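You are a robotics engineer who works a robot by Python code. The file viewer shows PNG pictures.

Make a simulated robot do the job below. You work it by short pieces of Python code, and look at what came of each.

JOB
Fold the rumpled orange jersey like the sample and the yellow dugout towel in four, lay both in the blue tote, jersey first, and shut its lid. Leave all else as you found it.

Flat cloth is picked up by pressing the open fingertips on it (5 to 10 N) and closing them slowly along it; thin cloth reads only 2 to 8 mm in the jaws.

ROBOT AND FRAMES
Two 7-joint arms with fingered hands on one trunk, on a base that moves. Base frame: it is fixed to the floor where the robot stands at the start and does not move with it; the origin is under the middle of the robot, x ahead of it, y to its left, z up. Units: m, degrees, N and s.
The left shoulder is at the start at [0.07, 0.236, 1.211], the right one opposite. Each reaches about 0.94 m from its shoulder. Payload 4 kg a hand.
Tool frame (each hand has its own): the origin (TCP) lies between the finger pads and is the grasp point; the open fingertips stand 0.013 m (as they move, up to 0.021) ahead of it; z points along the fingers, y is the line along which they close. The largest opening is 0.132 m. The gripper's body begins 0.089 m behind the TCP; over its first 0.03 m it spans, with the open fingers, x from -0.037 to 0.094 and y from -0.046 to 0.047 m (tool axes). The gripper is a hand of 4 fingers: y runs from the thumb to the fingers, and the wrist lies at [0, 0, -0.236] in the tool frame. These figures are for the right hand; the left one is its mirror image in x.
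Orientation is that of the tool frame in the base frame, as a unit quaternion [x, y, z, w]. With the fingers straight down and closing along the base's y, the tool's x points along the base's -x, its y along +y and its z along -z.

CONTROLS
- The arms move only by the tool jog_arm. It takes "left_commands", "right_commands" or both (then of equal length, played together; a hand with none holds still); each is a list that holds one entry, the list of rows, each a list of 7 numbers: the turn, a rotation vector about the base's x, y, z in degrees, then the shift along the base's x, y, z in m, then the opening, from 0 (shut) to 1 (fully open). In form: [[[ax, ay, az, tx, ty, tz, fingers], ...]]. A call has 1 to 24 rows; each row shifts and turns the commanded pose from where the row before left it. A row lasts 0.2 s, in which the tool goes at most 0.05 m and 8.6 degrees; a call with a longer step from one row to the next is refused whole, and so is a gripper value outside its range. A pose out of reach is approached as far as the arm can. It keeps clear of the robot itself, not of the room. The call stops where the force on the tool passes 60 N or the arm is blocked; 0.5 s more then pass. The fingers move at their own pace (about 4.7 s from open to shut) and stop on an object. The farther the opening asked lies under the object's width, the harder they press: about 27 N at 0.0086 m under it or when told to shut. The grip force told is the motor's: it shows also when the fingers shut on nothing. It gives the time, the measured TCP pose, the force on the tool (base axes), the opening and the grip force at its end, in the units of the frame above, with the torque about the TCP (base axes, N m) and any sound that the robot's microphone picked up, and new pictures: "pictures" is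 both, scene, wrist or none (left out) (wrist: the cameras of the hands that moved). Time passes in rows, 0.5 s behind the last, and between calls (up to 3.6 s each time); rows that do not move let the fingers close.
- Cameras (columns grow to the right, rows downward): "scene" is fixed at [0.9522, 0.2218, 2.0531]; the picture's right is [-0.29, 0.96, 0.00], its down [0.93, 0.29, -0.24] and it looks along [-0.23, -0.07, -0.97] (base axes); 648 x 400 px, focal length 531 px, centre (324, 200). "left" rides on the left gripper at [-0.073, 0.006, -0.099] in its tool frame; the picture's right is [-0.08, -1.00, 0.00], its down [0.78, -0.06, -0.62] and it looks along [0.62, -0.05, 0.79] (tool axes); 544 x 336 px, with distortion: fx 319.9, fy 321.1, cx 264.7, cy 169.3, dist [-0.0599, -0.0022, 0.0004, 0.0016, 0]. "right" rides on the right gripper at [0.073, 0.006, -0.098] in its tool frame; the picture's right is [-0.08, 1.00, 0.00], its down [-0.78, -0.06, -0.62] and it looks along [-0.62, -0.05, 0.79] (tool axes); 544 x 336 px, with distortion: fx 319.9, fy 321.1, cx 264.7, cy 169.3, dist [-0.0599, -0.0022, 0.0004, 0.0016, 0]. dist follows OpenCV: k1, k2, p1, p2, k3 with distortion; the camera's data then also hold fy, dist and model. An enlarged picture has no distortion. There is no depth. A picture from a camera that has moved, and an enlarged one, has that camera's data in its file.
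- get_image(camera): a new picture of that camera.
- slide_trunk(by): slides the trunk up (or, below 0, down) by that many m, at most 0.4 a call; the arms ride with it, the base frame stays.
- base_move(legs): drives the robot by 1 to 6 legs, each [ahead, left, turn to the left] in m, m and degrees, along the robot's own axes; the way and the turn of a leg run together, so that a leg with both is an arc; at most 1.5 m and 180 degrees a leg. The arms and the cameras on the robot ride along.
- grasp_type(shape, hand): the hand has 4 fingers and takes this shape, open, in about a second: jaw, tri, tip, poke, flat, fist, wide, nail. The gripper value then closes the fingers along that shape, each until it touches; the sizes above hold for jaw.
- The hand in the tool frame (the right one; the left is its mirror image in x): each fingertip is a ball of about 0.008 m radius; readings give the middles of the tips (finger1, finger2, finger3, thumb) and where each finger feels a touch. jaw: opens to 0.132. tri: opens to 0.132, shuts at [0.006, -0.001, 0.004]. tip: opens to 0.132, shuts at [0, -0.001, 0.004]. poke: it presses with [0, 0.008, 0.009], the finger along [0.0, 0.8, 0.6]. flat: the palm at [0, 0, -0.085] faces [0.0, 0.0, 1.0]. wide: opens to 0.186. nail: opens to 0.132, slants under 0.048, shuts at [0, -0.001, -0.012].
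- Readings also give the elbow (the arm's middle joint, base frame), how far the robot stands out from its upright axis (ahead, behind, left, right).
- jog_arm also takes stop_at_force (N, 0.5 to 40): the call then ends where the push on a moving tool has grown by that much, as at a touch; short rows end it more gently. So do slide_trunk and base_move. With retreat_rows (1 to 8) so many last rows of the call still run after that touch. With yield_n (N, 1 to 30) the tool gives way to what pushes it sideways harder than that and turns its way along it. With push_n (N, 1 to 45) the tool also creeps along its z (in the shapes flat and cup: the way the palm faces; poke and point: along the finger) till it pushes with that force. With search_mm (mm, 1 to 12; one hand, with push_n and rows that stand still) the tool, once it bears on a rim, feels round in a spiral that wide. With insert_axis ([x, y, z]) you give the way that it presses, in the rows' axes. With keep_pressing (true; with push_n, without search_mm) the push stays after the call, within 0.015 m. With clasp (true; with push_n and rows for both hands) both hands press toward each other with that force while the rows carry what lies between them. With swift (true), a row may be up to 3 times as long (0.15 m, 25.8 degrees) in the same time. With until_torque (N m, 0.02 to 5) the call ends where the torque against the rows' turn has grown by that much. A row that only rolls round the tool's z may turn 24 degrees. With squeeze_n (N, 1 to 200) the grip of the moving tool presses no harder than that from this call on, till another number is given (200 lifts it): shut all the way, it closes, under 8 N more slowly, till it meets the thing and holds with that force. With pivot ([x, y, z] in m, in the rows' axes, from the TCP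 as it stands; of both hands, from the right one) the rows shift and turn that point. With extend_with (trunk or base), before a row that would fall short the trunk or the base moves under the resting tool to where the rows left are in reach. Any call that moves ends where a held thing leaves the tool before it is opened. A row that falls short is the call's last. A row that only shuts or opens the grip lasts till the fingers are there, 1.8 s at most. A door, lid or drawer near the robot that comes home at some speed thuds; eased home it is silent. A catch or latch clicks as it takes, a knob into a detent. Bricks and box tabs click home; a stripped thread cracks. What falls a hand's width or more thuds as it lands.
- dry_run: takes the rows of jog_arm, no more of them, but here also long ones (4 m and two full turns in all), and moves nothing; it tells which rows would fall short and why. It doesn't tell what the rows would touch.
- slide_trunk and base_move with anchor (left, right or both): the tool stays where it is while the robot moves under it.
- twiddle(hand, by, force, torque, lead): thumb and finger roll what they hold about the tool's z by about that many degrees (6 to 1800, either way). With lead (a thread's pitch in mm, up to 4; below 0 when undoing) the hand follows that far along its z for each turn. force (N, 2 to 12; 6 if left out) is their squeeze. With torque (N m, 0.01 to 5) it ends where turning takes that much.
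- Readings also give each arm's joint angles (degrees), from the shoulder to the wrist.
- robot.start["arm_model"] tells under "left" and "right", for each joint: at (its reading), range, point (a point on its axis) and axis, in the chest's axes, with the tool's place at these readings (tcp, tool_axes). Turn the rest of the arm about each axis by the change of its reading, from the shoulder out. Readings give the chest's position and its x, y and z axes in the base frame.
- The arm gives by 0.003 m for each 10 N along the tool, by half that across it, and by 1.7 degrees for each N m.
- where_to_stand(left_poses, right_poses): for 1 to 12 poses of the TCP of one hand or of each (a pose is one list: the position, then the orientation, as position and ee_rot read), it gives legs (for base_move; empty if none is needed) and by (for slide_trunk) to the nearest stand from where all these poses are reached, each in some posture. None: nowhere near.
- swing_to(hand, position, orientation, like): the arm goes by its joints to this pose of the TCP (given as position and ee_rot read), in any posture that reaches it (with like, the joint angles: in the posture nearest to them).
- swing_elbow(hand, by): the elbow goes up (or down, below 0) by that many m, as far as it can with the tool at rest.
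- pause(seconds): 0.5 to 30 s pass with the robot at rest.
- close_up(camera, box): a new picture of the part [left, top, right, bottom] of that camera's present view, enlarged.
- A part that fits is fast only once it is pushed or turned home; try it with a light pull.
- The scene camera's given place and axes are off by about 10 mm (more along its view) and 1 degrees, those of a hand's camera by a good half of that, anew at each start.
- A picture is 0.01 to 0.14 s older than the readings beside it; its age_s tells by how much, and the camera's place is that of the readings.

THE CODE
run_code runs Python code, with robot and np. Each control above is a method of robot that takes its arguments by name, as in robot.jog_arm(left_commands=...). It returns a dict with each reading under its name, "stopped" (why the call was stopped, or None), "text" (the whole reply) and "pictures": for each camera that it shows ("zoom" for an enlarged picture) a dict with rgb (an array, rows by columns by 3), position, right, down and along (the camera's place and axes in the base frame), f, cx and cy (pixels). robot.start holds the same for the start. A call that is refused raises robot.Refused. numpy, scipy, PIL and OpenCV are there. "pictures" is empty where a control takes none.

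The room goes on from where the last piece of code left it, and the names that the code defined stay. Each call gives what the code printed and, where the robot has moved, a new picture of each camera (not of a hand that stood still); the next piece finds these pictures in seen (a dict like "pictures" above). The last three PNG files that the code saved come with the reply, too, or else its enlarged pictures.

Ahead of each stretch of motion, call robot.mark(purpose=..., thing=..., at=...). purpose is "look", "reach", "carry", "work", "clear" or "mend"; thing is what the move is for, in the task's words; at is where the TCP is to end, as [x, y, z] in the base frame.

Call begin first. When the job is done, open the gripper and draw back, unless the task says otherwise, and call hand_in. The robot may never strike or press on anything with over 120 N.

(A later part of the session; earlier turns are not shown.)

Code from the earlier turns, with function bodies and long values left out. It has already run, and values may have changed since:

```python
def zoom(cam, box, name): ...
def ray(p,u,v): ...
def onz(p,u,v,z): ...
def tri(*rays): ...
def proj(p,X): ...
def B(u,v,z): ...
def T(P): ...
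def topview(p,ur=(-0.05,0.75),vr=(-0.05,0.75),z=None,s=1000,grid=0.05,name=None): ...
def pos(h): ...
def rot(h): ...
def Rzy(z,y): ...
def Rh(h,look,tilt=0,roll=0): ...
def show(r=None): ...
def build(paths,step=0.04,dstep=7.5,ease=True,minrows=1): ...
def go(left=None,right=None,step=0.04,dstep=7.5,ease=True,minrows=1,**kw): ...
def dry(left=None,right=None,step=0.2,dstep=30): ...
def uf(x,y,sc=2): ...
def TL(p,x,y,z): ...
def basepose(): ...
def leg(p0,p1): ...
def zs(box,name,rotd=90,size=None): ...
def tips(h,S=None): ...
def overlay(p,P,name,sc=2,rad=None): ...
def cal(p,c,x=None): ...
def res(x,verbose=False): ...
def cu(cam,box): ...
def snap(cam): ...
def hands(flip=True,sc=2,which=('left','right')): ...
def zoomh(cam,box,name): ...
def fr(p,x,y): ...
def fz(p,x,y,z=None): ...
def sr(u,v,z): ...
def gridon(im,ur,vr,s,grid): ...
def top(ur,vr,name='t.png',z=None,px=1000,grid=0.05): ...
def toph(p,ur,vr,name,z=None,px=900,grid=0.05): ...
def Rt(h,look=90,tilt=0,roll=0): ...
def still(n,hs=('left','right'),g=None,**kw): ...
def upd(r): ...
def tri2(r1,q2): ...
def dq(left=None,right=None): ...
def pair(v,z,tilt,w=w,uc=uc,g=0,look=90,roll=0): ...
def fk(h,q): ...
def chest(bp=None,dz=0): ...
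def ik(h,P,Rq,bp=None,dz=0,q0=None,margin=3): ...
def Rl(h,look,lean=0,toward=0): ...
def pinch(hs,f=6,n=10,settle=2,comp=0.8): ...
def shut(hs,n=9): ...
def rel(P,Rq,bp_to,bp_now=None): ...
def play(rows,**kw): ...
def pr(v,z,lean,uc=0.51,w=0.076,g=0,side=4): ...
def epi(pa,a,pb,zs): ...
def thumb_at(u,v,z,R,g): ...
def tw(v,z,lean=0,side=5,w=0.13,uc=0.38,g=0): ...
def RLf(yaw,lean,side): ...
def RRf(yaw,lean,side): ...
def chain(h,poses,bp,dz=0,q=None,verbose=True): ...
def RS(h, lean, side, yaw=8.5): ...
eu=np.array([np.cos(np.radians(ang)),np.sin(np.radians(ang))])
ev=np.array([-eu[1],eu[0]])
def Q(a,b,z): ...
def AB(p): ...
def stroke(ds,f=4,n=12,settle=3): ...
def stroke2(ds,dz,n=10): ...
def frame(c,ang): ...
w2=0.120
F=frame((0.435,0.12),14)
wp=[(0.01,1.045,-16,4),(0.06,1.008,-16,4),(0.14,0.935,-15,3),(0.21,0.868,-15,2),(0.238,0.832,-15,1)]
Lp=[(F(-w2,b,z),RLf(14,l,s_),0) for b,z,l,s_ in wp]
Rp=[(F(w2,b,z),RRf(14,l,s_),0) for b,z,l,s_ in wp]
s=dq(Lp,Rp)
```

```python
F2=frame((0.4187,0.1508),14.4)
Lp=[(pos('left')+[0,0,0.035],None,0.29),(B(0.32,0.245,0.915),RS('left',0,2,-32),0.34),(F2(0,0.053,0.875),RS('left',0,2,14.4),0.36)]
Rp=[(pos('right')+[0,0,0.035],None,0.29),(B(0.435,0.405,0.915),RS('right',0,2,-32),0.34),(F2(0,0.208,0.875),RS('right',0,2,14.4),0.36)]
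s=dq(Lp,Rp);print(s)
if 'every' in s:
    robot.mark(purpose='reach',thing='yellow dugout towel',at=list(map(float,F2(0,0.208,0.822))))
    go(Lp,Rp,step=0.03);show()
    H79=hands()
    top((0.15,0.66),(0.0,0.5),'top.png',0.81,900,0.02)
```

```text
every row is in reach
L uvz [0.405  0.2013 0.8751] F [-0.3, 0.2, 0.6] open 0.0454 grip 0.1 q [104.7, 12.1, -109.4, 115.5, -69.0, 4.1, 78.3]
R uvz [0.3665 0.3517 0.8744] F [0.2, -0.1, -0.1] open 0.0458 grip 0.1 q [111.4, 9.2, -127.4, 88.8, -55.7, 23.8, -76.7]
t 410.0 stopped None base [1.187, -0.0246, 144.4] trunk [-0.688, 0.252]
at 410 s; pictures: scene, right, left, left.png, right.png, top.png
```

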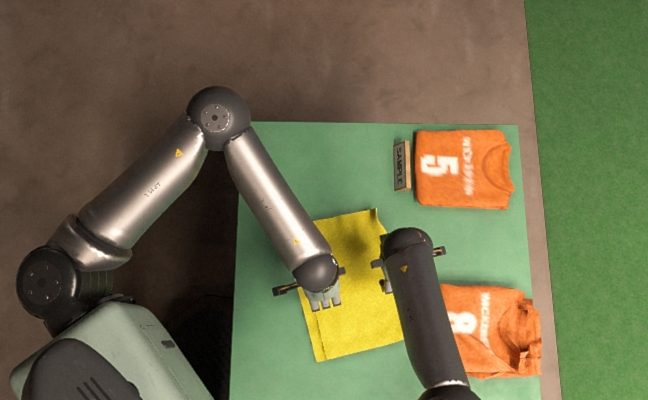

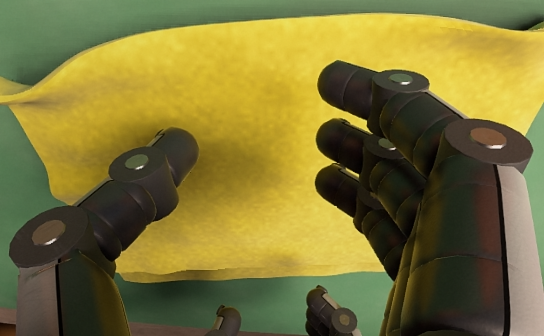

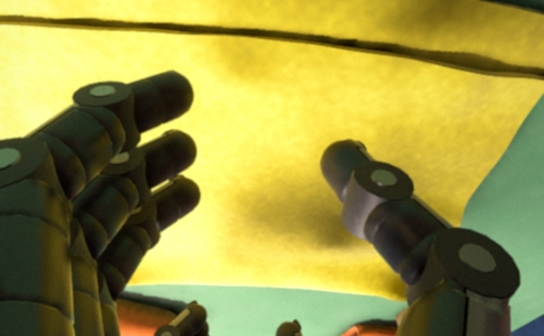

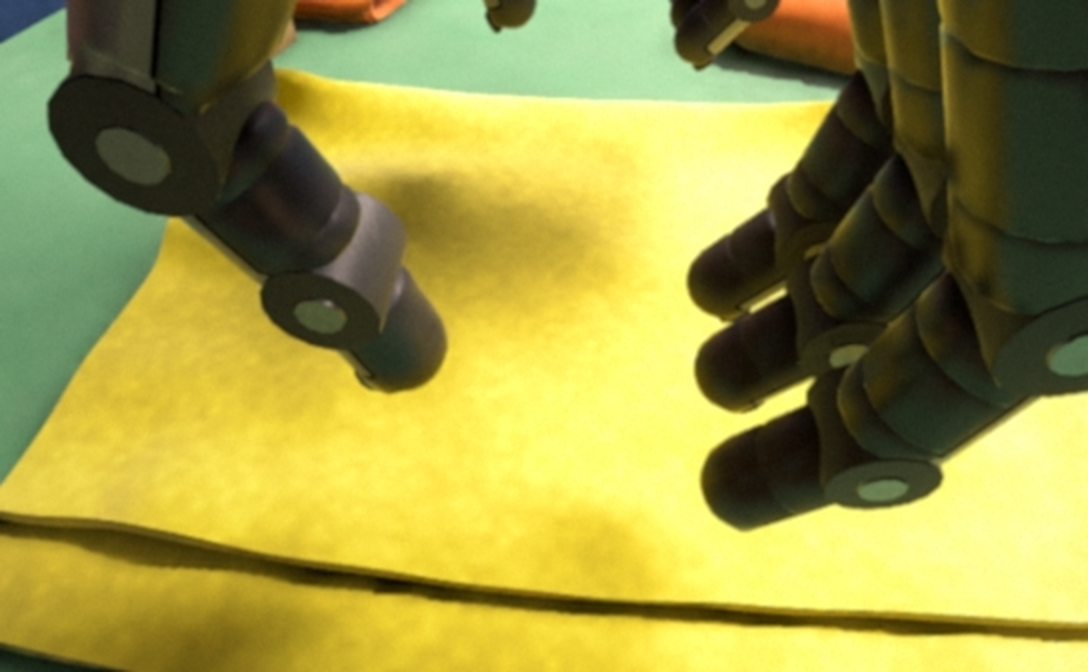

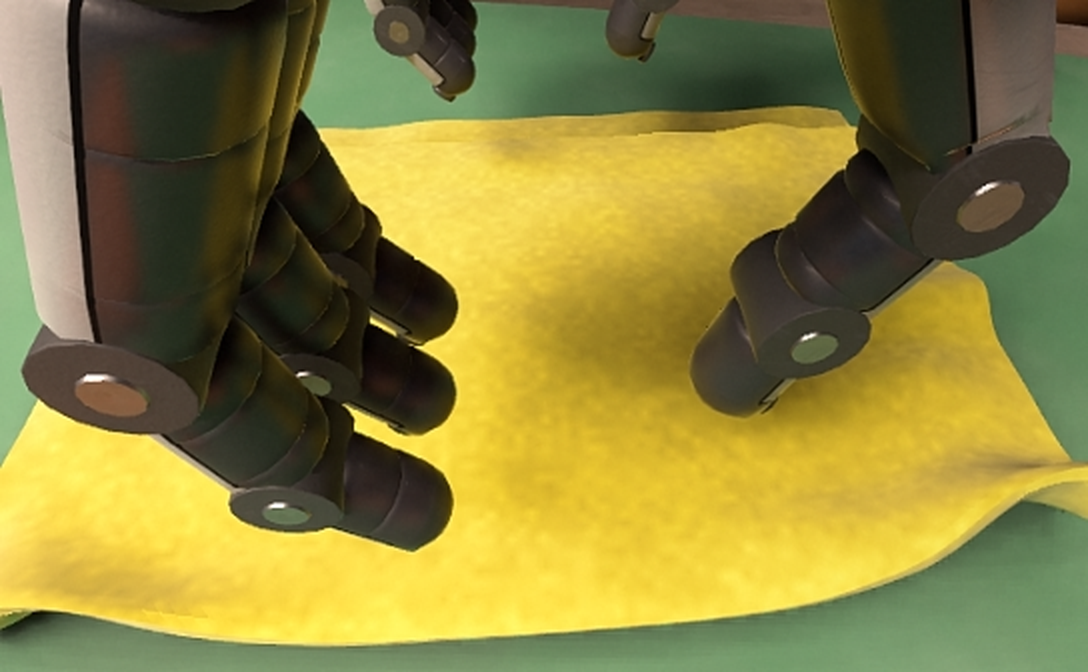

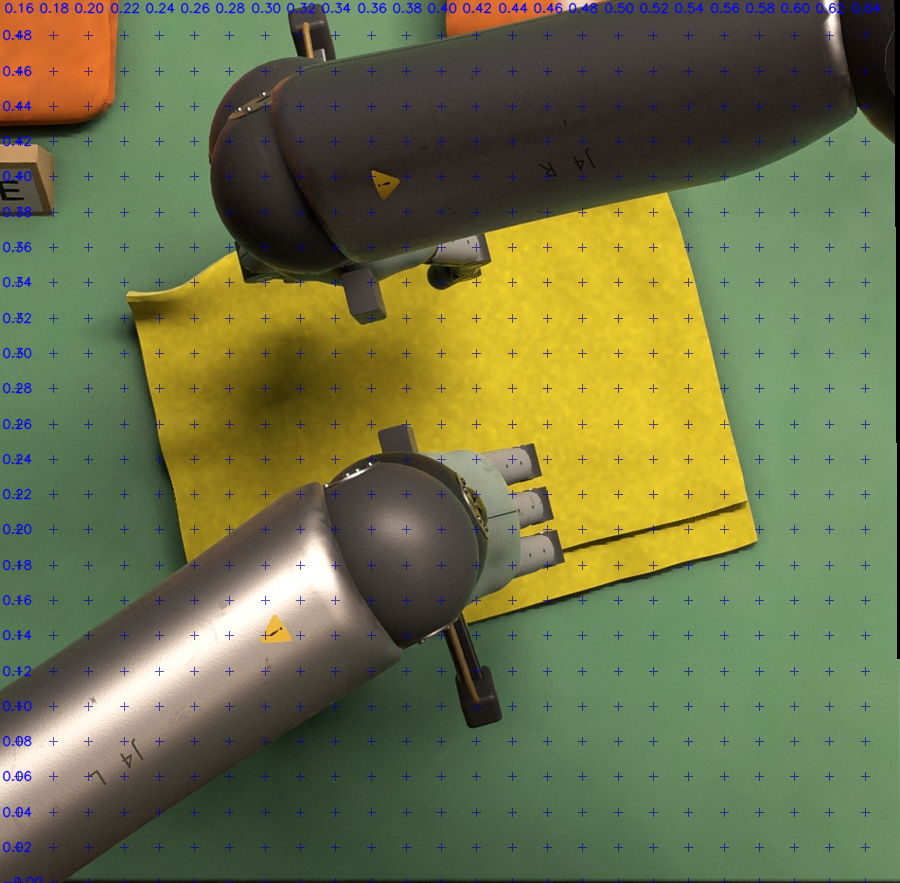

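```python
go([(F2(0,0.054,0.826),RS('left',0,2,14.4),0.37)],[(F2(0,0.207,0.8245),RS('right',0,2,14.4),0.37)],step=0.018)
pinch(['left','right'],f=6,n=12,settle=3,comp=0.0)
H80=hands()
```

```text
L uvz [0.4057 0.2039 0.8213] F [-2.4, 2.3, 5.2] open 0.0116 grip 27.0 q [98.5, 10.6, -113.4, 111.8, -66.1, -2.3, 75.8]
R uvz [0.3673 0.3501 0.8208] F [1.8, -1.6, 6.1] open 0.0128 grip 27.2 q [103.9, 8.6, -126.8, 85.5, -55.9, 18.0, -79.1]
t 416.9 stopped None base [1.187, -0.0246, 144.4] trunk [-0.688, 0.252]
left [[-0.0226, 0.0084, 0.0015], [-0.0006, 0.0169, 0.0047], [0.0225, 0.01, 0.0043], [0.0002, -0.0076, -0.0003]] None
right [[0.0225, 0.0087, 0.0025], [0.0, 0.0187, 0.0059], [-0.0224, 0.0101, 0.0023], [0.0004, -0.0036, -0.0023]] None
at 417 s; pictures: scene, right, left, left.png, right.png
```

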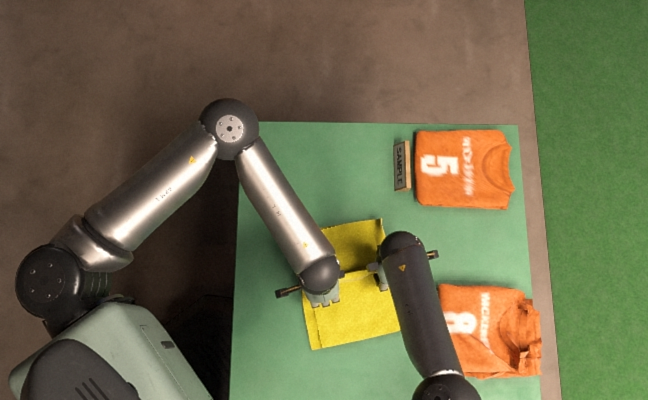

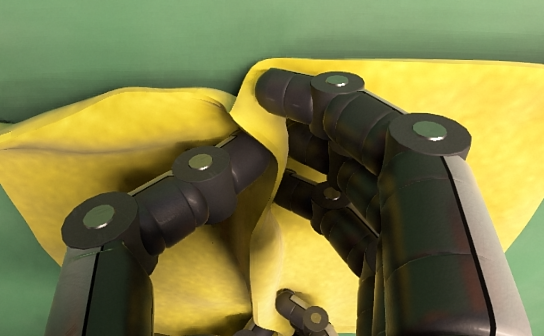

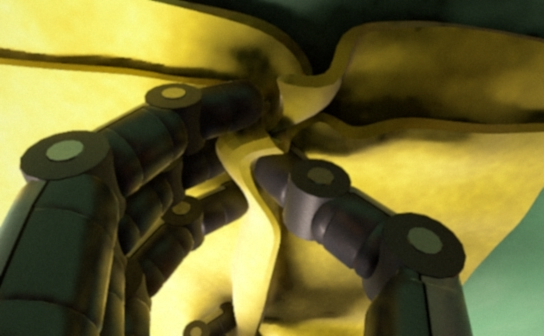

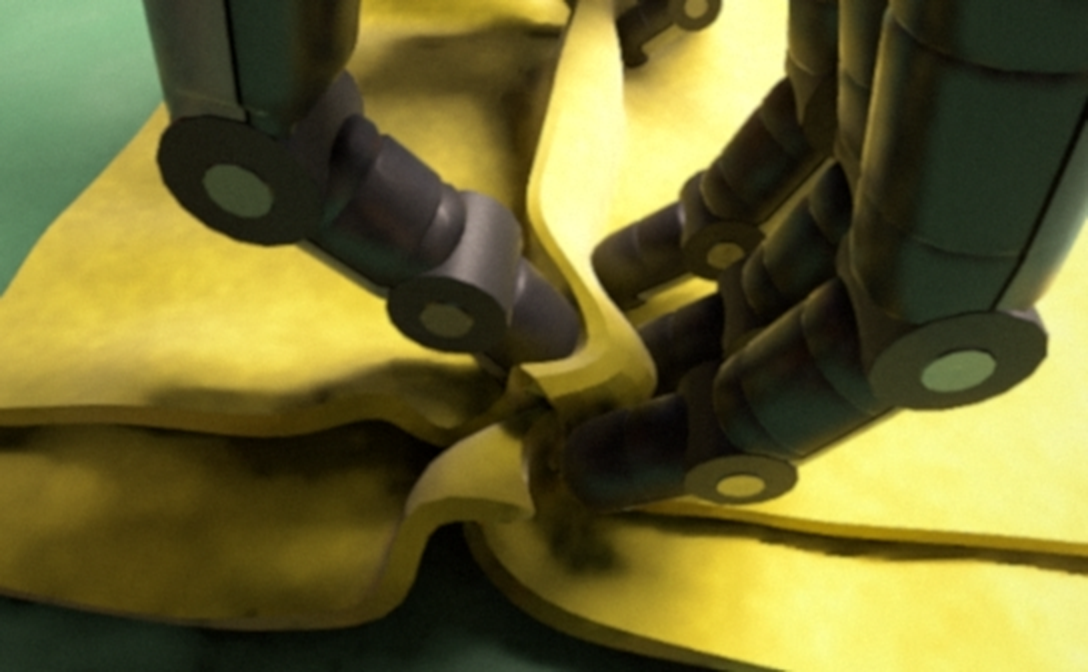

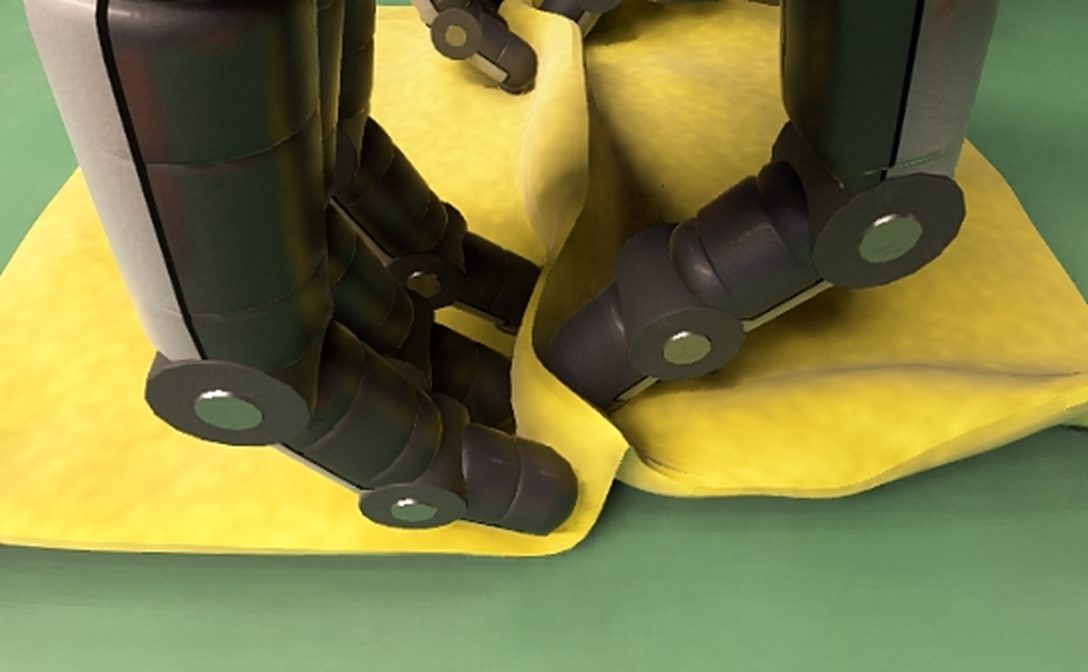

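```python
Lp=[(F2(0,0.056,0.90),RS('left',0,2,14.4),0),(F2(0.02,0.056,0.972),RS('left',0,3,14.4),0),(F2(0.125,0.056,0.99),RS('left',0,3,14.4),0)]
Rp=[(F2(0,0.205,0.90),RS('right',0,2,14.4),0),(F2(0.02,0.205,0.972),RS('right',0,3,14.4),0),(F2(0.125,0.205,0.99),RS('right',0,3,14.4),0)]
s=dq(Lp,Rp);print(s)
if 'every' in s:
    robot.mark(purpose='work',thing='yellow dugout towel',at=list(map(float,Rp[-1][0])))
    go(Lp,Rp,step=0.022);show()
    H81=hands()
```

```text
every row is in reach
L uvz [0.5264 0.2356 0.9876] F [-2.2, 2.8, 0.2] open 0.0072 grip 27.4 q [119.9, -4.4, -99.0, 109.2, -69.2, 21.3, 91.9]
R uvz [0.4895 0.3814 0.9863] F [1.3, -2.5, -0.7] open 0.0084 grip 27.3 q [126.4, 31.1, -123.6, 108.5, -66.9, 27.5, -82.9]
t 420.1 stopped None base [1.1871, -0.0246, 144.4] trunk [-0.688, 0.252]
at 421 s; pictures: scene, right, left, left.png, right.png
```

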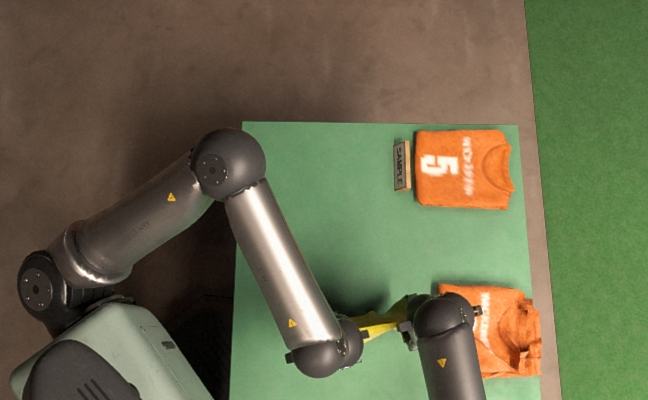

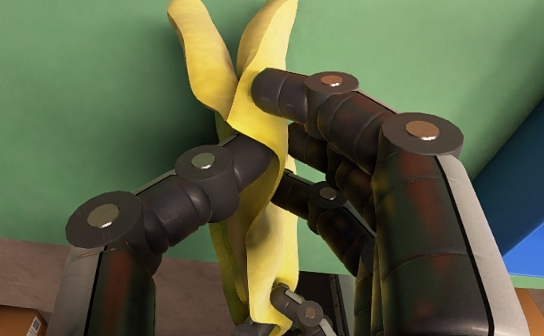

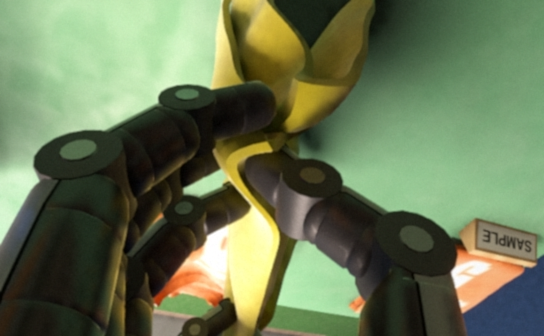

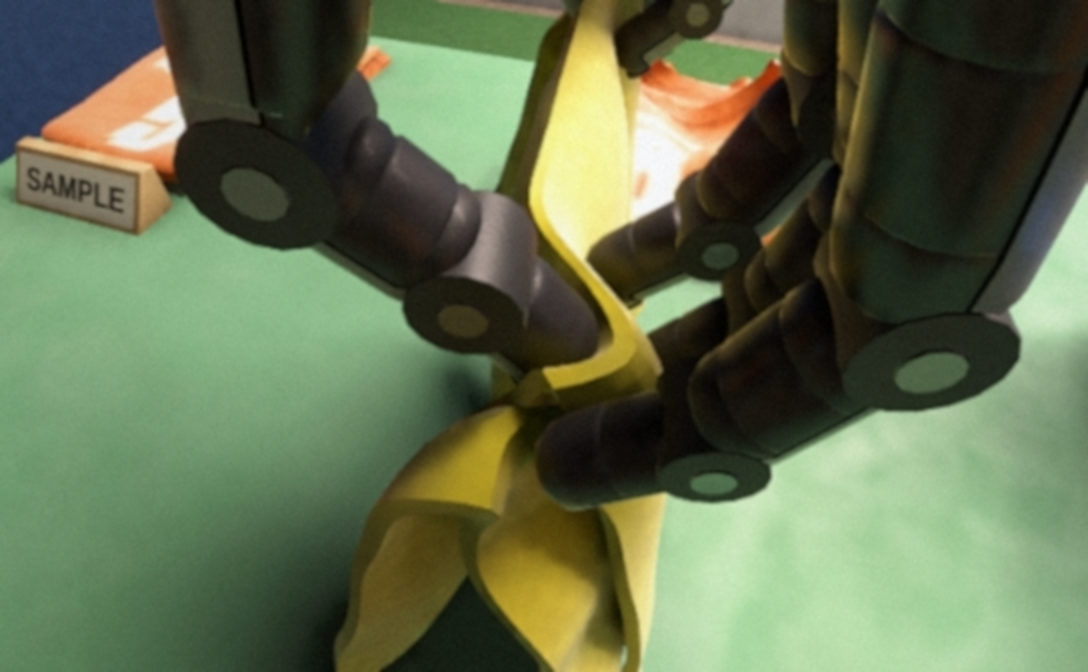

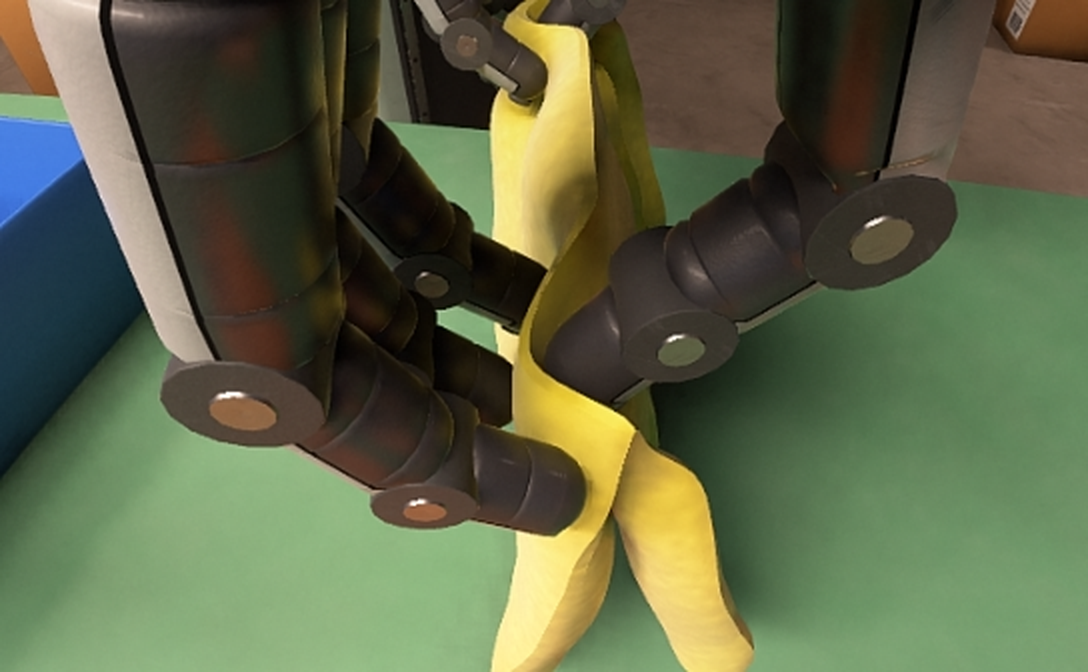

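```python
wp=[(0.088,0.957),(0.04,0.927),(-0.02,0.875),(-0.052,0.836)]
Lp=[(F2(a,0.058,z),RS('left',0,2,14.4),0) for a,z in wp]
Rp=[(F2(a,0.204,z),RS('right',0,2,14.4),0) for a,z in wp]
s=dq(Lp,Rp);print(s)
if 'every' in s:
    robot.mark(purpose='work',thing='yellow dugout towel',at=list(map(float,Rp[-1][0])))
    go(Lp,Rp,step=0.018);show()
    H82=hands()
    top((0.15,0.66),(0.0,0.5),'top.png',0.815,900,0.02)
```

```text
every row is in reach
L uvz [0.3524 0.1936 0.8355] F [-1.3, 2.3, 2.0] open 0.007 grip 27.4 q [106.3, 15.7, -120.9, 114.2, -59.5, 2.0, 71.6]
R uvz [0.3163 0.3345 0.8372] F [1.4, -1.9, 1.6] open 0.0084 grip 26.7 q [103.2, 0.9, -124.7, 75.5, -59.0, 22.7, -79.5]
t 424.7 stopped None base [1.187, -0.0246, 144.4] trunk [-0.688, 0.252]
at 425 s; pictures: scene, right, left, left.png, right.png, top.png
```

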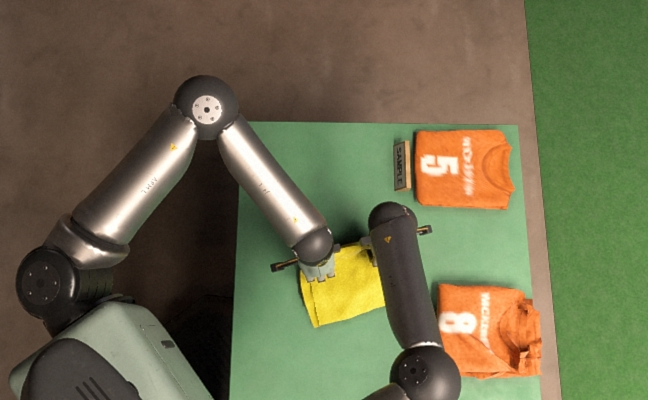

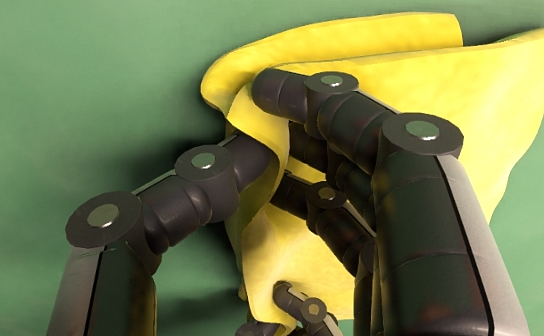

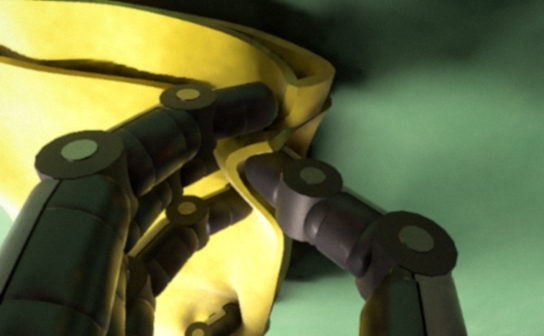

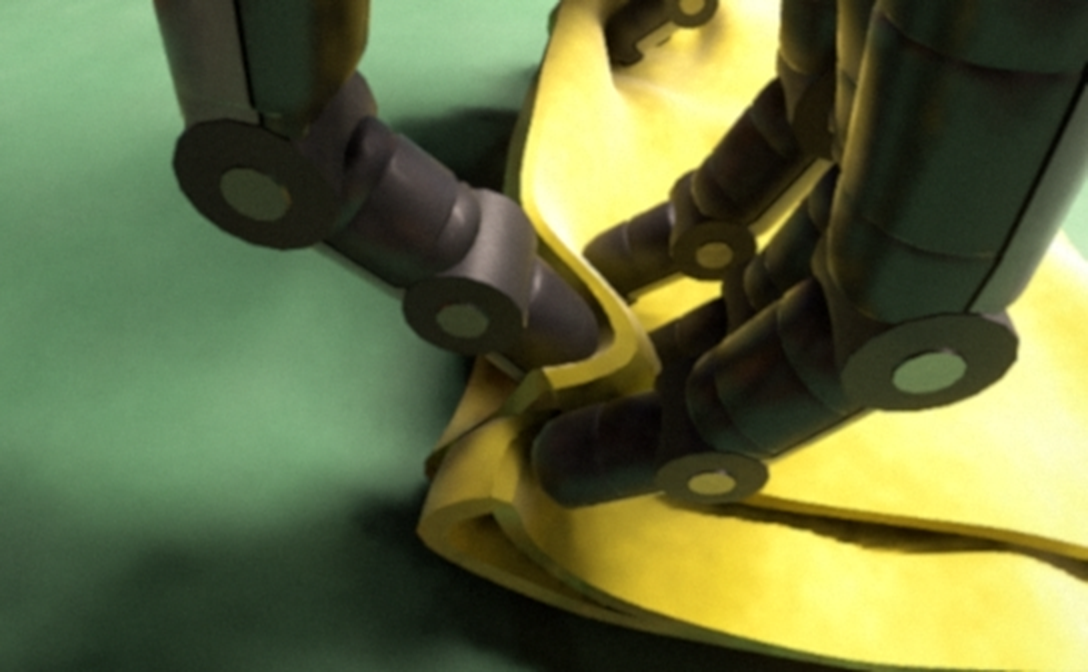

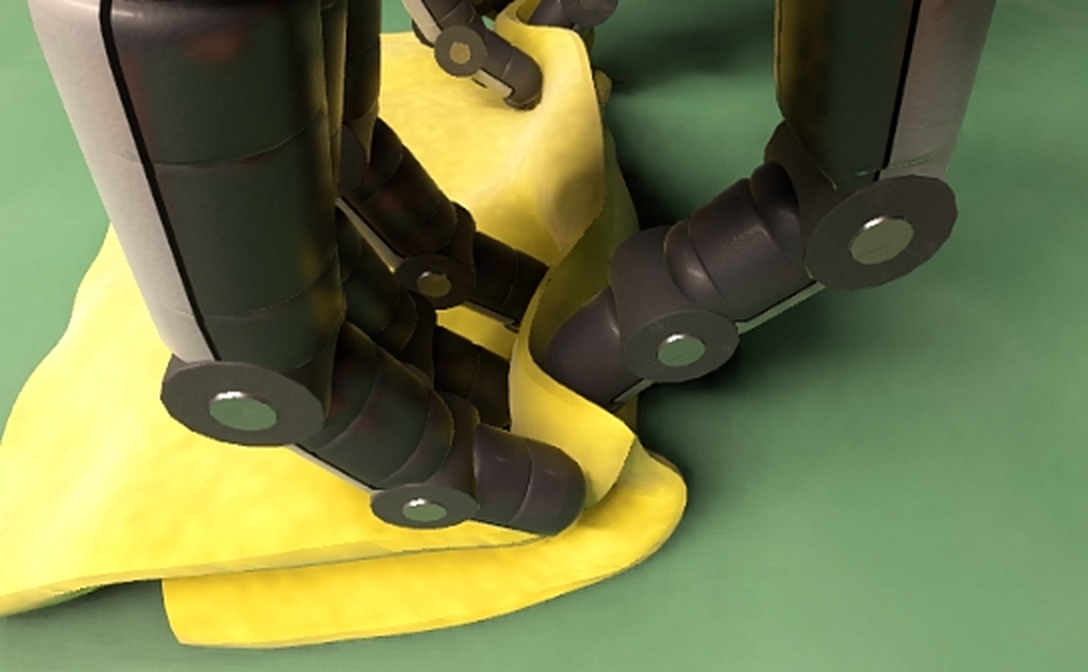

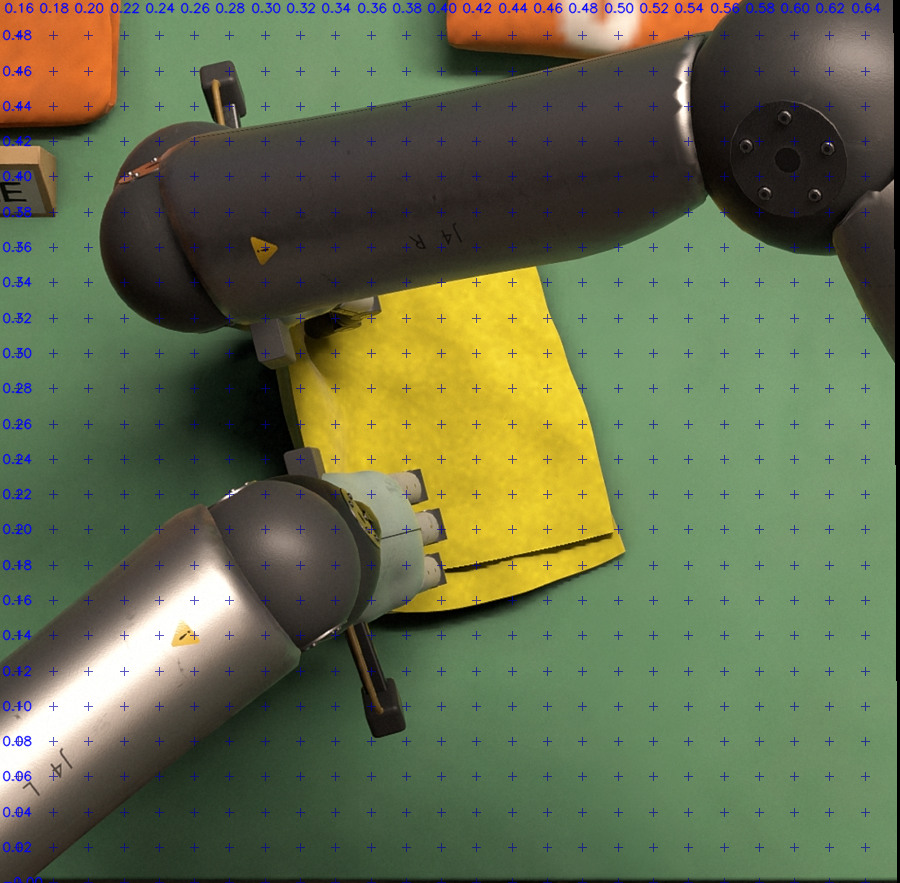

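```python
c2=np.array([0.4187,0.1508])
def AB2(p): d=np.array(p[:2])-c2;return round(float(d@eu),4),round(float(d@ev),4)
Rr=H82['right'];Ll=H82['left']
print('bottom far corner',AB2(fz(Rr,180,643,0.808)),AB2(fz(Rr,163,585,0.81)),'bottom far bend',AB2(fz(Rr,687,495,0.812)))
print('top far edge',AB2(fz(Rr,0,607,0.817)),AB2(fz(Rr,300,558,0.82)),'top right edge',[AB2(fz(Rr,*q,0.817)) for q in[(0,440),(70,320),(110,225)]])
print('near',AB2((0.503,0.188)),AB2((0.497,0.198)),'left cam bend',AB2(fz(Ll,420,530,0.812)))
```

```text
bottom far corner (0.0249, 0.2413) (0.0304, 0.2305) bottom far bend (-0.0767, 0.2194)
top far edge (0.0573, 0.2364) (-0.0004, 0.2304) top right edge [(0.0749, 0.1987), (0.0732, 0.1627), (0.0772, 0.1246)]
near (0.0909, 0.0151) (0.0876, 0.0262) left cam bend (-0.0803, 0.0295)
at 425 s; pictures: none, as the robot has not moved
```

```python
robot.mark(purpose='clear',thing='yellow dugout towel',at=list(map(float,F2(-0.07,0.204,0.842))))
Lp=[(F2(-0.072,0.057,0.841),RS('left',0,2,14.4),0.36)]
Rp=[(F2(-0.072,0.205,0.842),RS('right',0,2,14.4),0.36)]
print(dq(Lp,Rp))
go(Lp,Rp,minrows=9,ease=False);show()
H83=hands()
```

```text
every row is in reach
L uvz [0.3362 0.19   0.8411] F [-0.3, 0.0, 0.2] open 0.0468 grip 0.0 q [107.9, 17.9, -122.1, 114.8, -58.7, 2.8, 69.9]
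R uvz [0.2983 0.3332 0.8412] F [-0.2, 0.1, 0.4] open 0.047 grip 0.0 q [102.8, -2.1, -124.9, 71.0, -59.5, 24.9, -80.5]
t 427.6 stopped None base [1.187, -0.0246, 144.4] trunk [-0.688, 0.252]
at 428 s; pictures: scene, right, left, left.png, right.png
```

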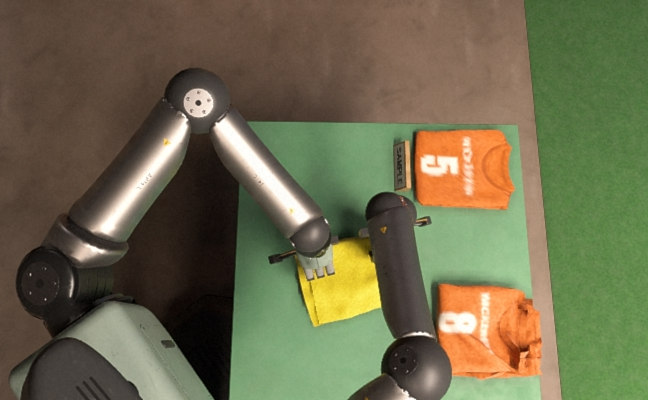

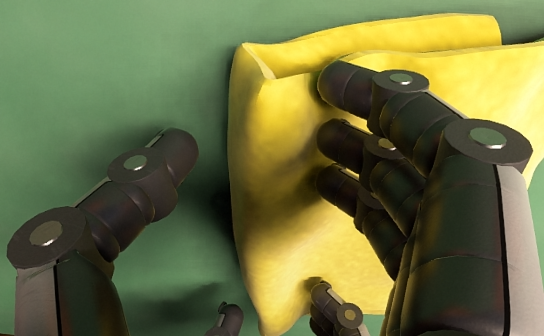

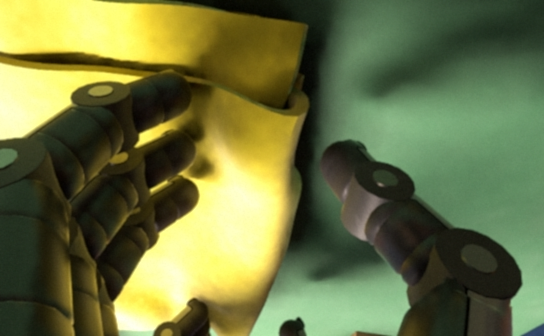

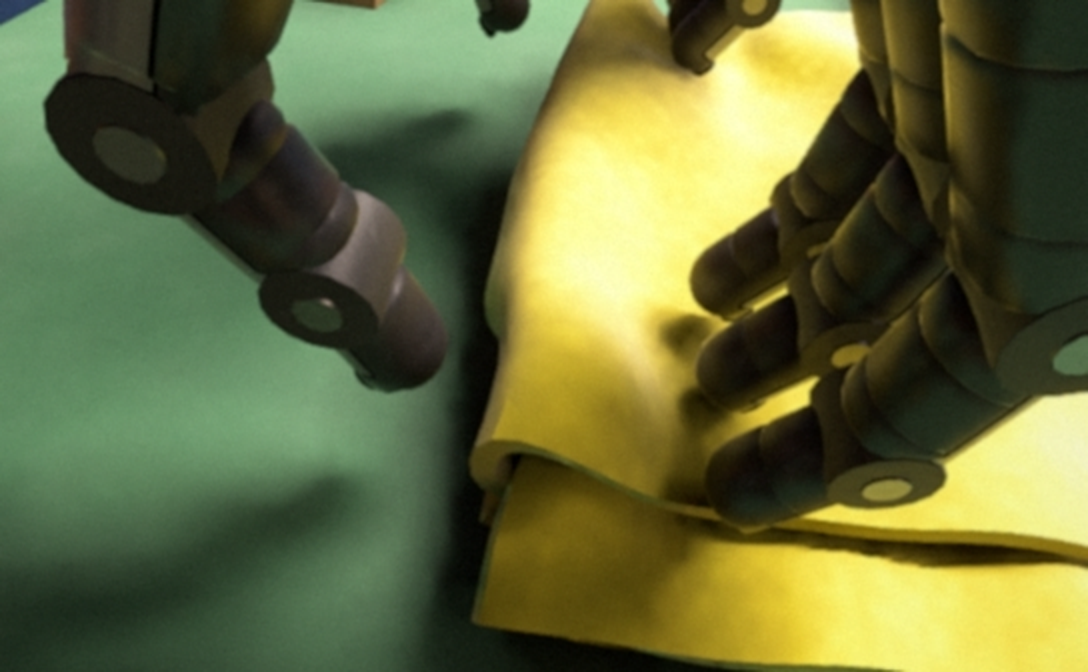

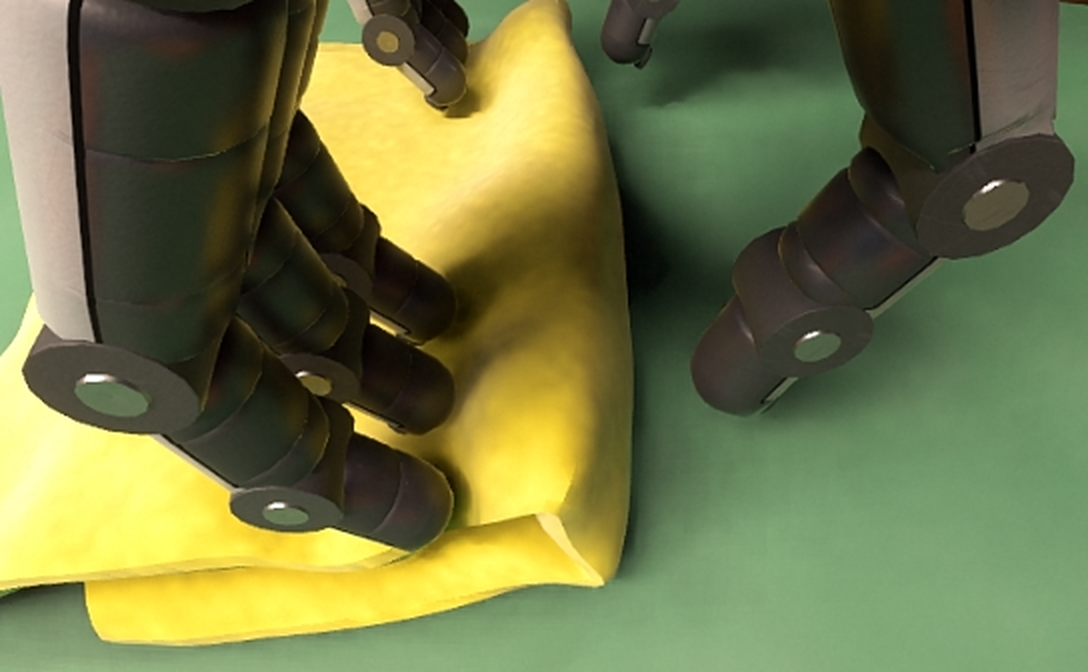

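```python
Lp=[(pos('left')+[0,0,0.04],None,0.40),(B(0.285,0.215,0.95),RS('left',0,3,-18),0.5)]
Rp=[(pos('right')+[0,0,0.04],None,0.40),(B(0.335,0.365,0.95),RS('right',0,3,-18),0.5)]
s=dq(Lp,Rp);print(s)
bp=(0.675,-0.105,96)
if 'every' in s:
    robot.mark(purpose='reach',thing='orange jersey',at=list(map(float,B(0.585,0.53,0.93))))
    go(Lp,Rp,step=0.035)
    r=upd(robot.base_move(legs=[leg(basepose(),bp)]));show();print(basepose())
    H84=hands()
    top((0.15,0.66),(0.05,0.75),'top.png',0.82,1000,0.02)
```

```text
every row is in reach
L uvz [0.5243 0.3783 0.9503] F [-0.2, 0.0, 0.3] open 0.065 grip 0.2 q [121.9, 23.2, -121.8, 110.9, -60.0, 19.2, 29.3]
R uvz [0.6463 0.4779 0.9499] F [0.3, 0.1, 0.0] open 0.0648 grip 0.0 q [111.7, 9.5, -116.0, 79.5, -69.7, 27.1, -54.2]
t 431.6 stopped None base [1.1883, -0.0155, 112.1] trunk [-0.689, 0.251]
(np.float64(0.6735371328338784), np.float64(-0.10838613462317098), np.float64(95.84800073934207))
at 432 s; pictures: scene, right, left, left.png, right.png, top.png
```

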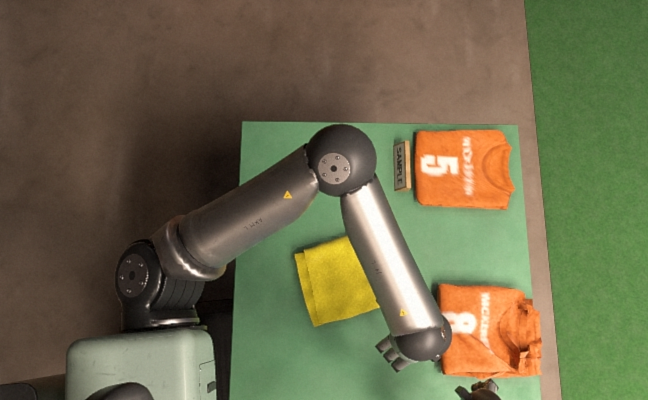

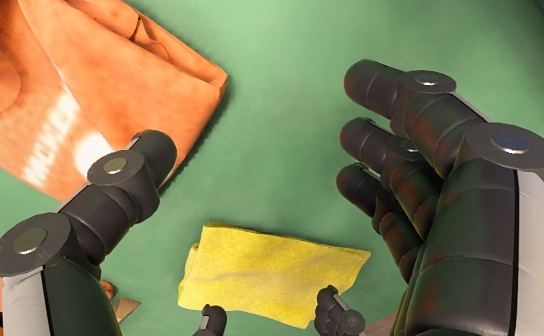

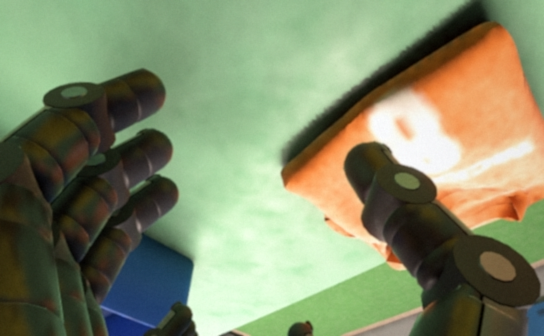

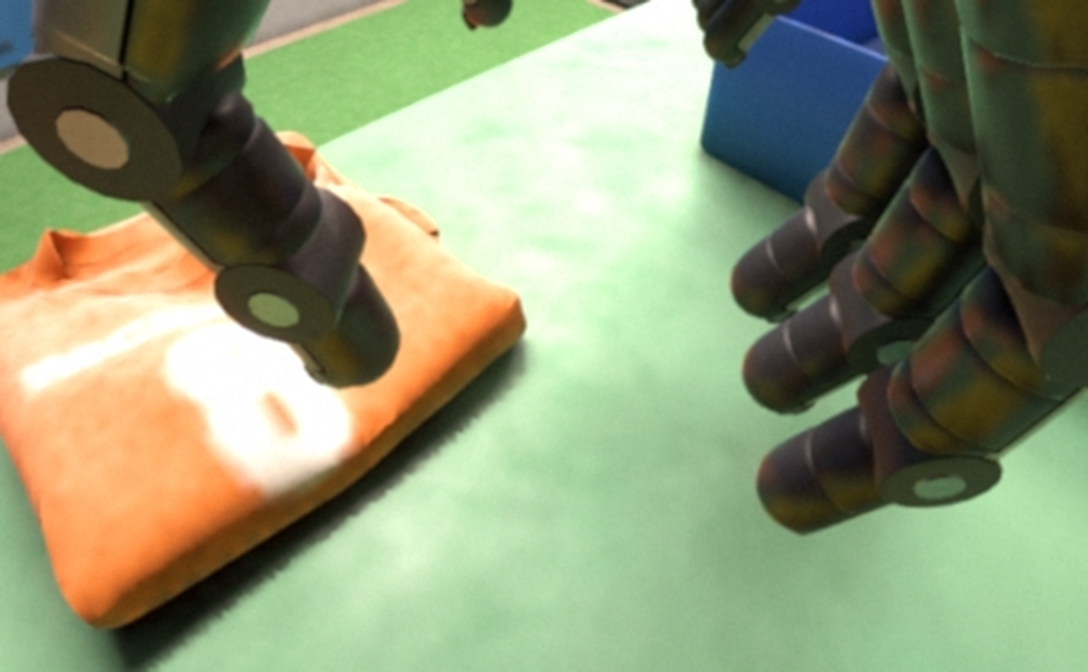

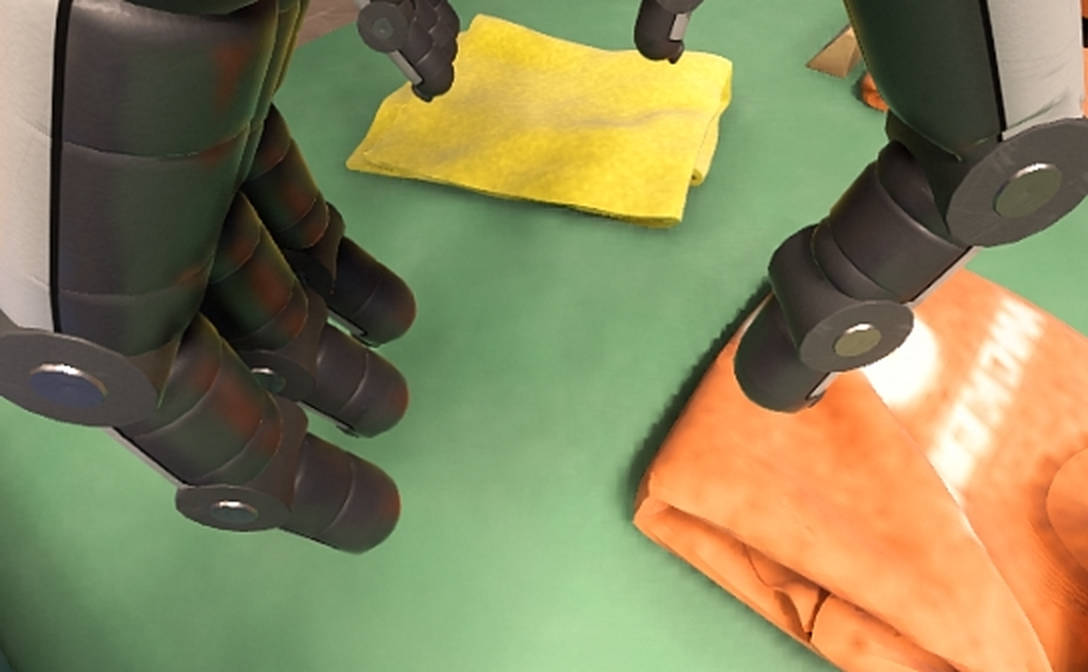

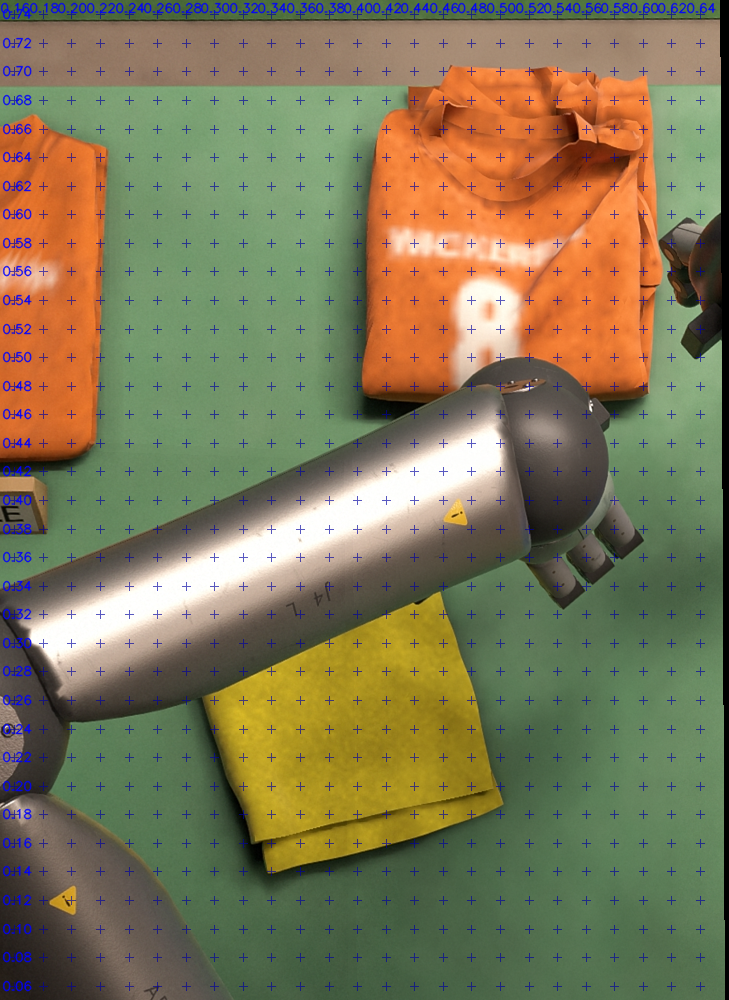

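```python
print('tote far-left foot',fz(H84['left'],702,148,0.803))
for nm,a,b in [('near right corner',(523,325),(635,520))]:
    X,e=tri(fr(H84['left'],*a),fr(H84['right'],*b));print(nm,T(X).round(4),e)
Lp=[(B(0.455,0.49,0.92),RLf(8,0,3),0.5),(B(0.437,0.528,0.88),RLf(0,0,3),0.5),(B(0.437,0.528,0.848),RLf(0,0,3),0.5)]
Rp=[(B(0.603,0.517,0.92),RRf(8,0,3),0.5),(B(0.583,0.528,0.88),RRf(0,0,3),0.5),(B(0.583,0.528,0.848),RRf(0,0,3),0.5)]
s=dq(Lp,Rp);print(s)
if 'every' in s:
    robot.mark(purpose='reach',thing='orange jersey',at=list(map(float,Rp[-1][0])))
    go(Lp,Rp,step=0.025);show()
    H85=hands()
```

```text
tote far-left foot [0.8044 0.5174 0.803 ]
near right corner [0.6031 0.48   0.814 ] [0.00018564677552933314, 0.00018564677552934414]
every row is in reach
L uvz [0.4369 0.5281 0.8479] F [-0.3, 0.3, 0.5] open 0.065 grip 0.1 q [101.2, 16.5, -125.2, 65.2, -62.2, 24.8, -44.5]
R uvz [0.5832 0.5285 0.8476] F [0.1, 0.0, 0.2] open 0.0648 grip 0.1 q [95.7, -6.2, -117.4, 49.4, -68.7, 23.1, -25.1]
t 434.0 stopped None base [1.1883, -0.0155, 112.1] trunk [-0.689, 0.251]
at 434 s; pictures: scene, right, left, left.png, right.png
```

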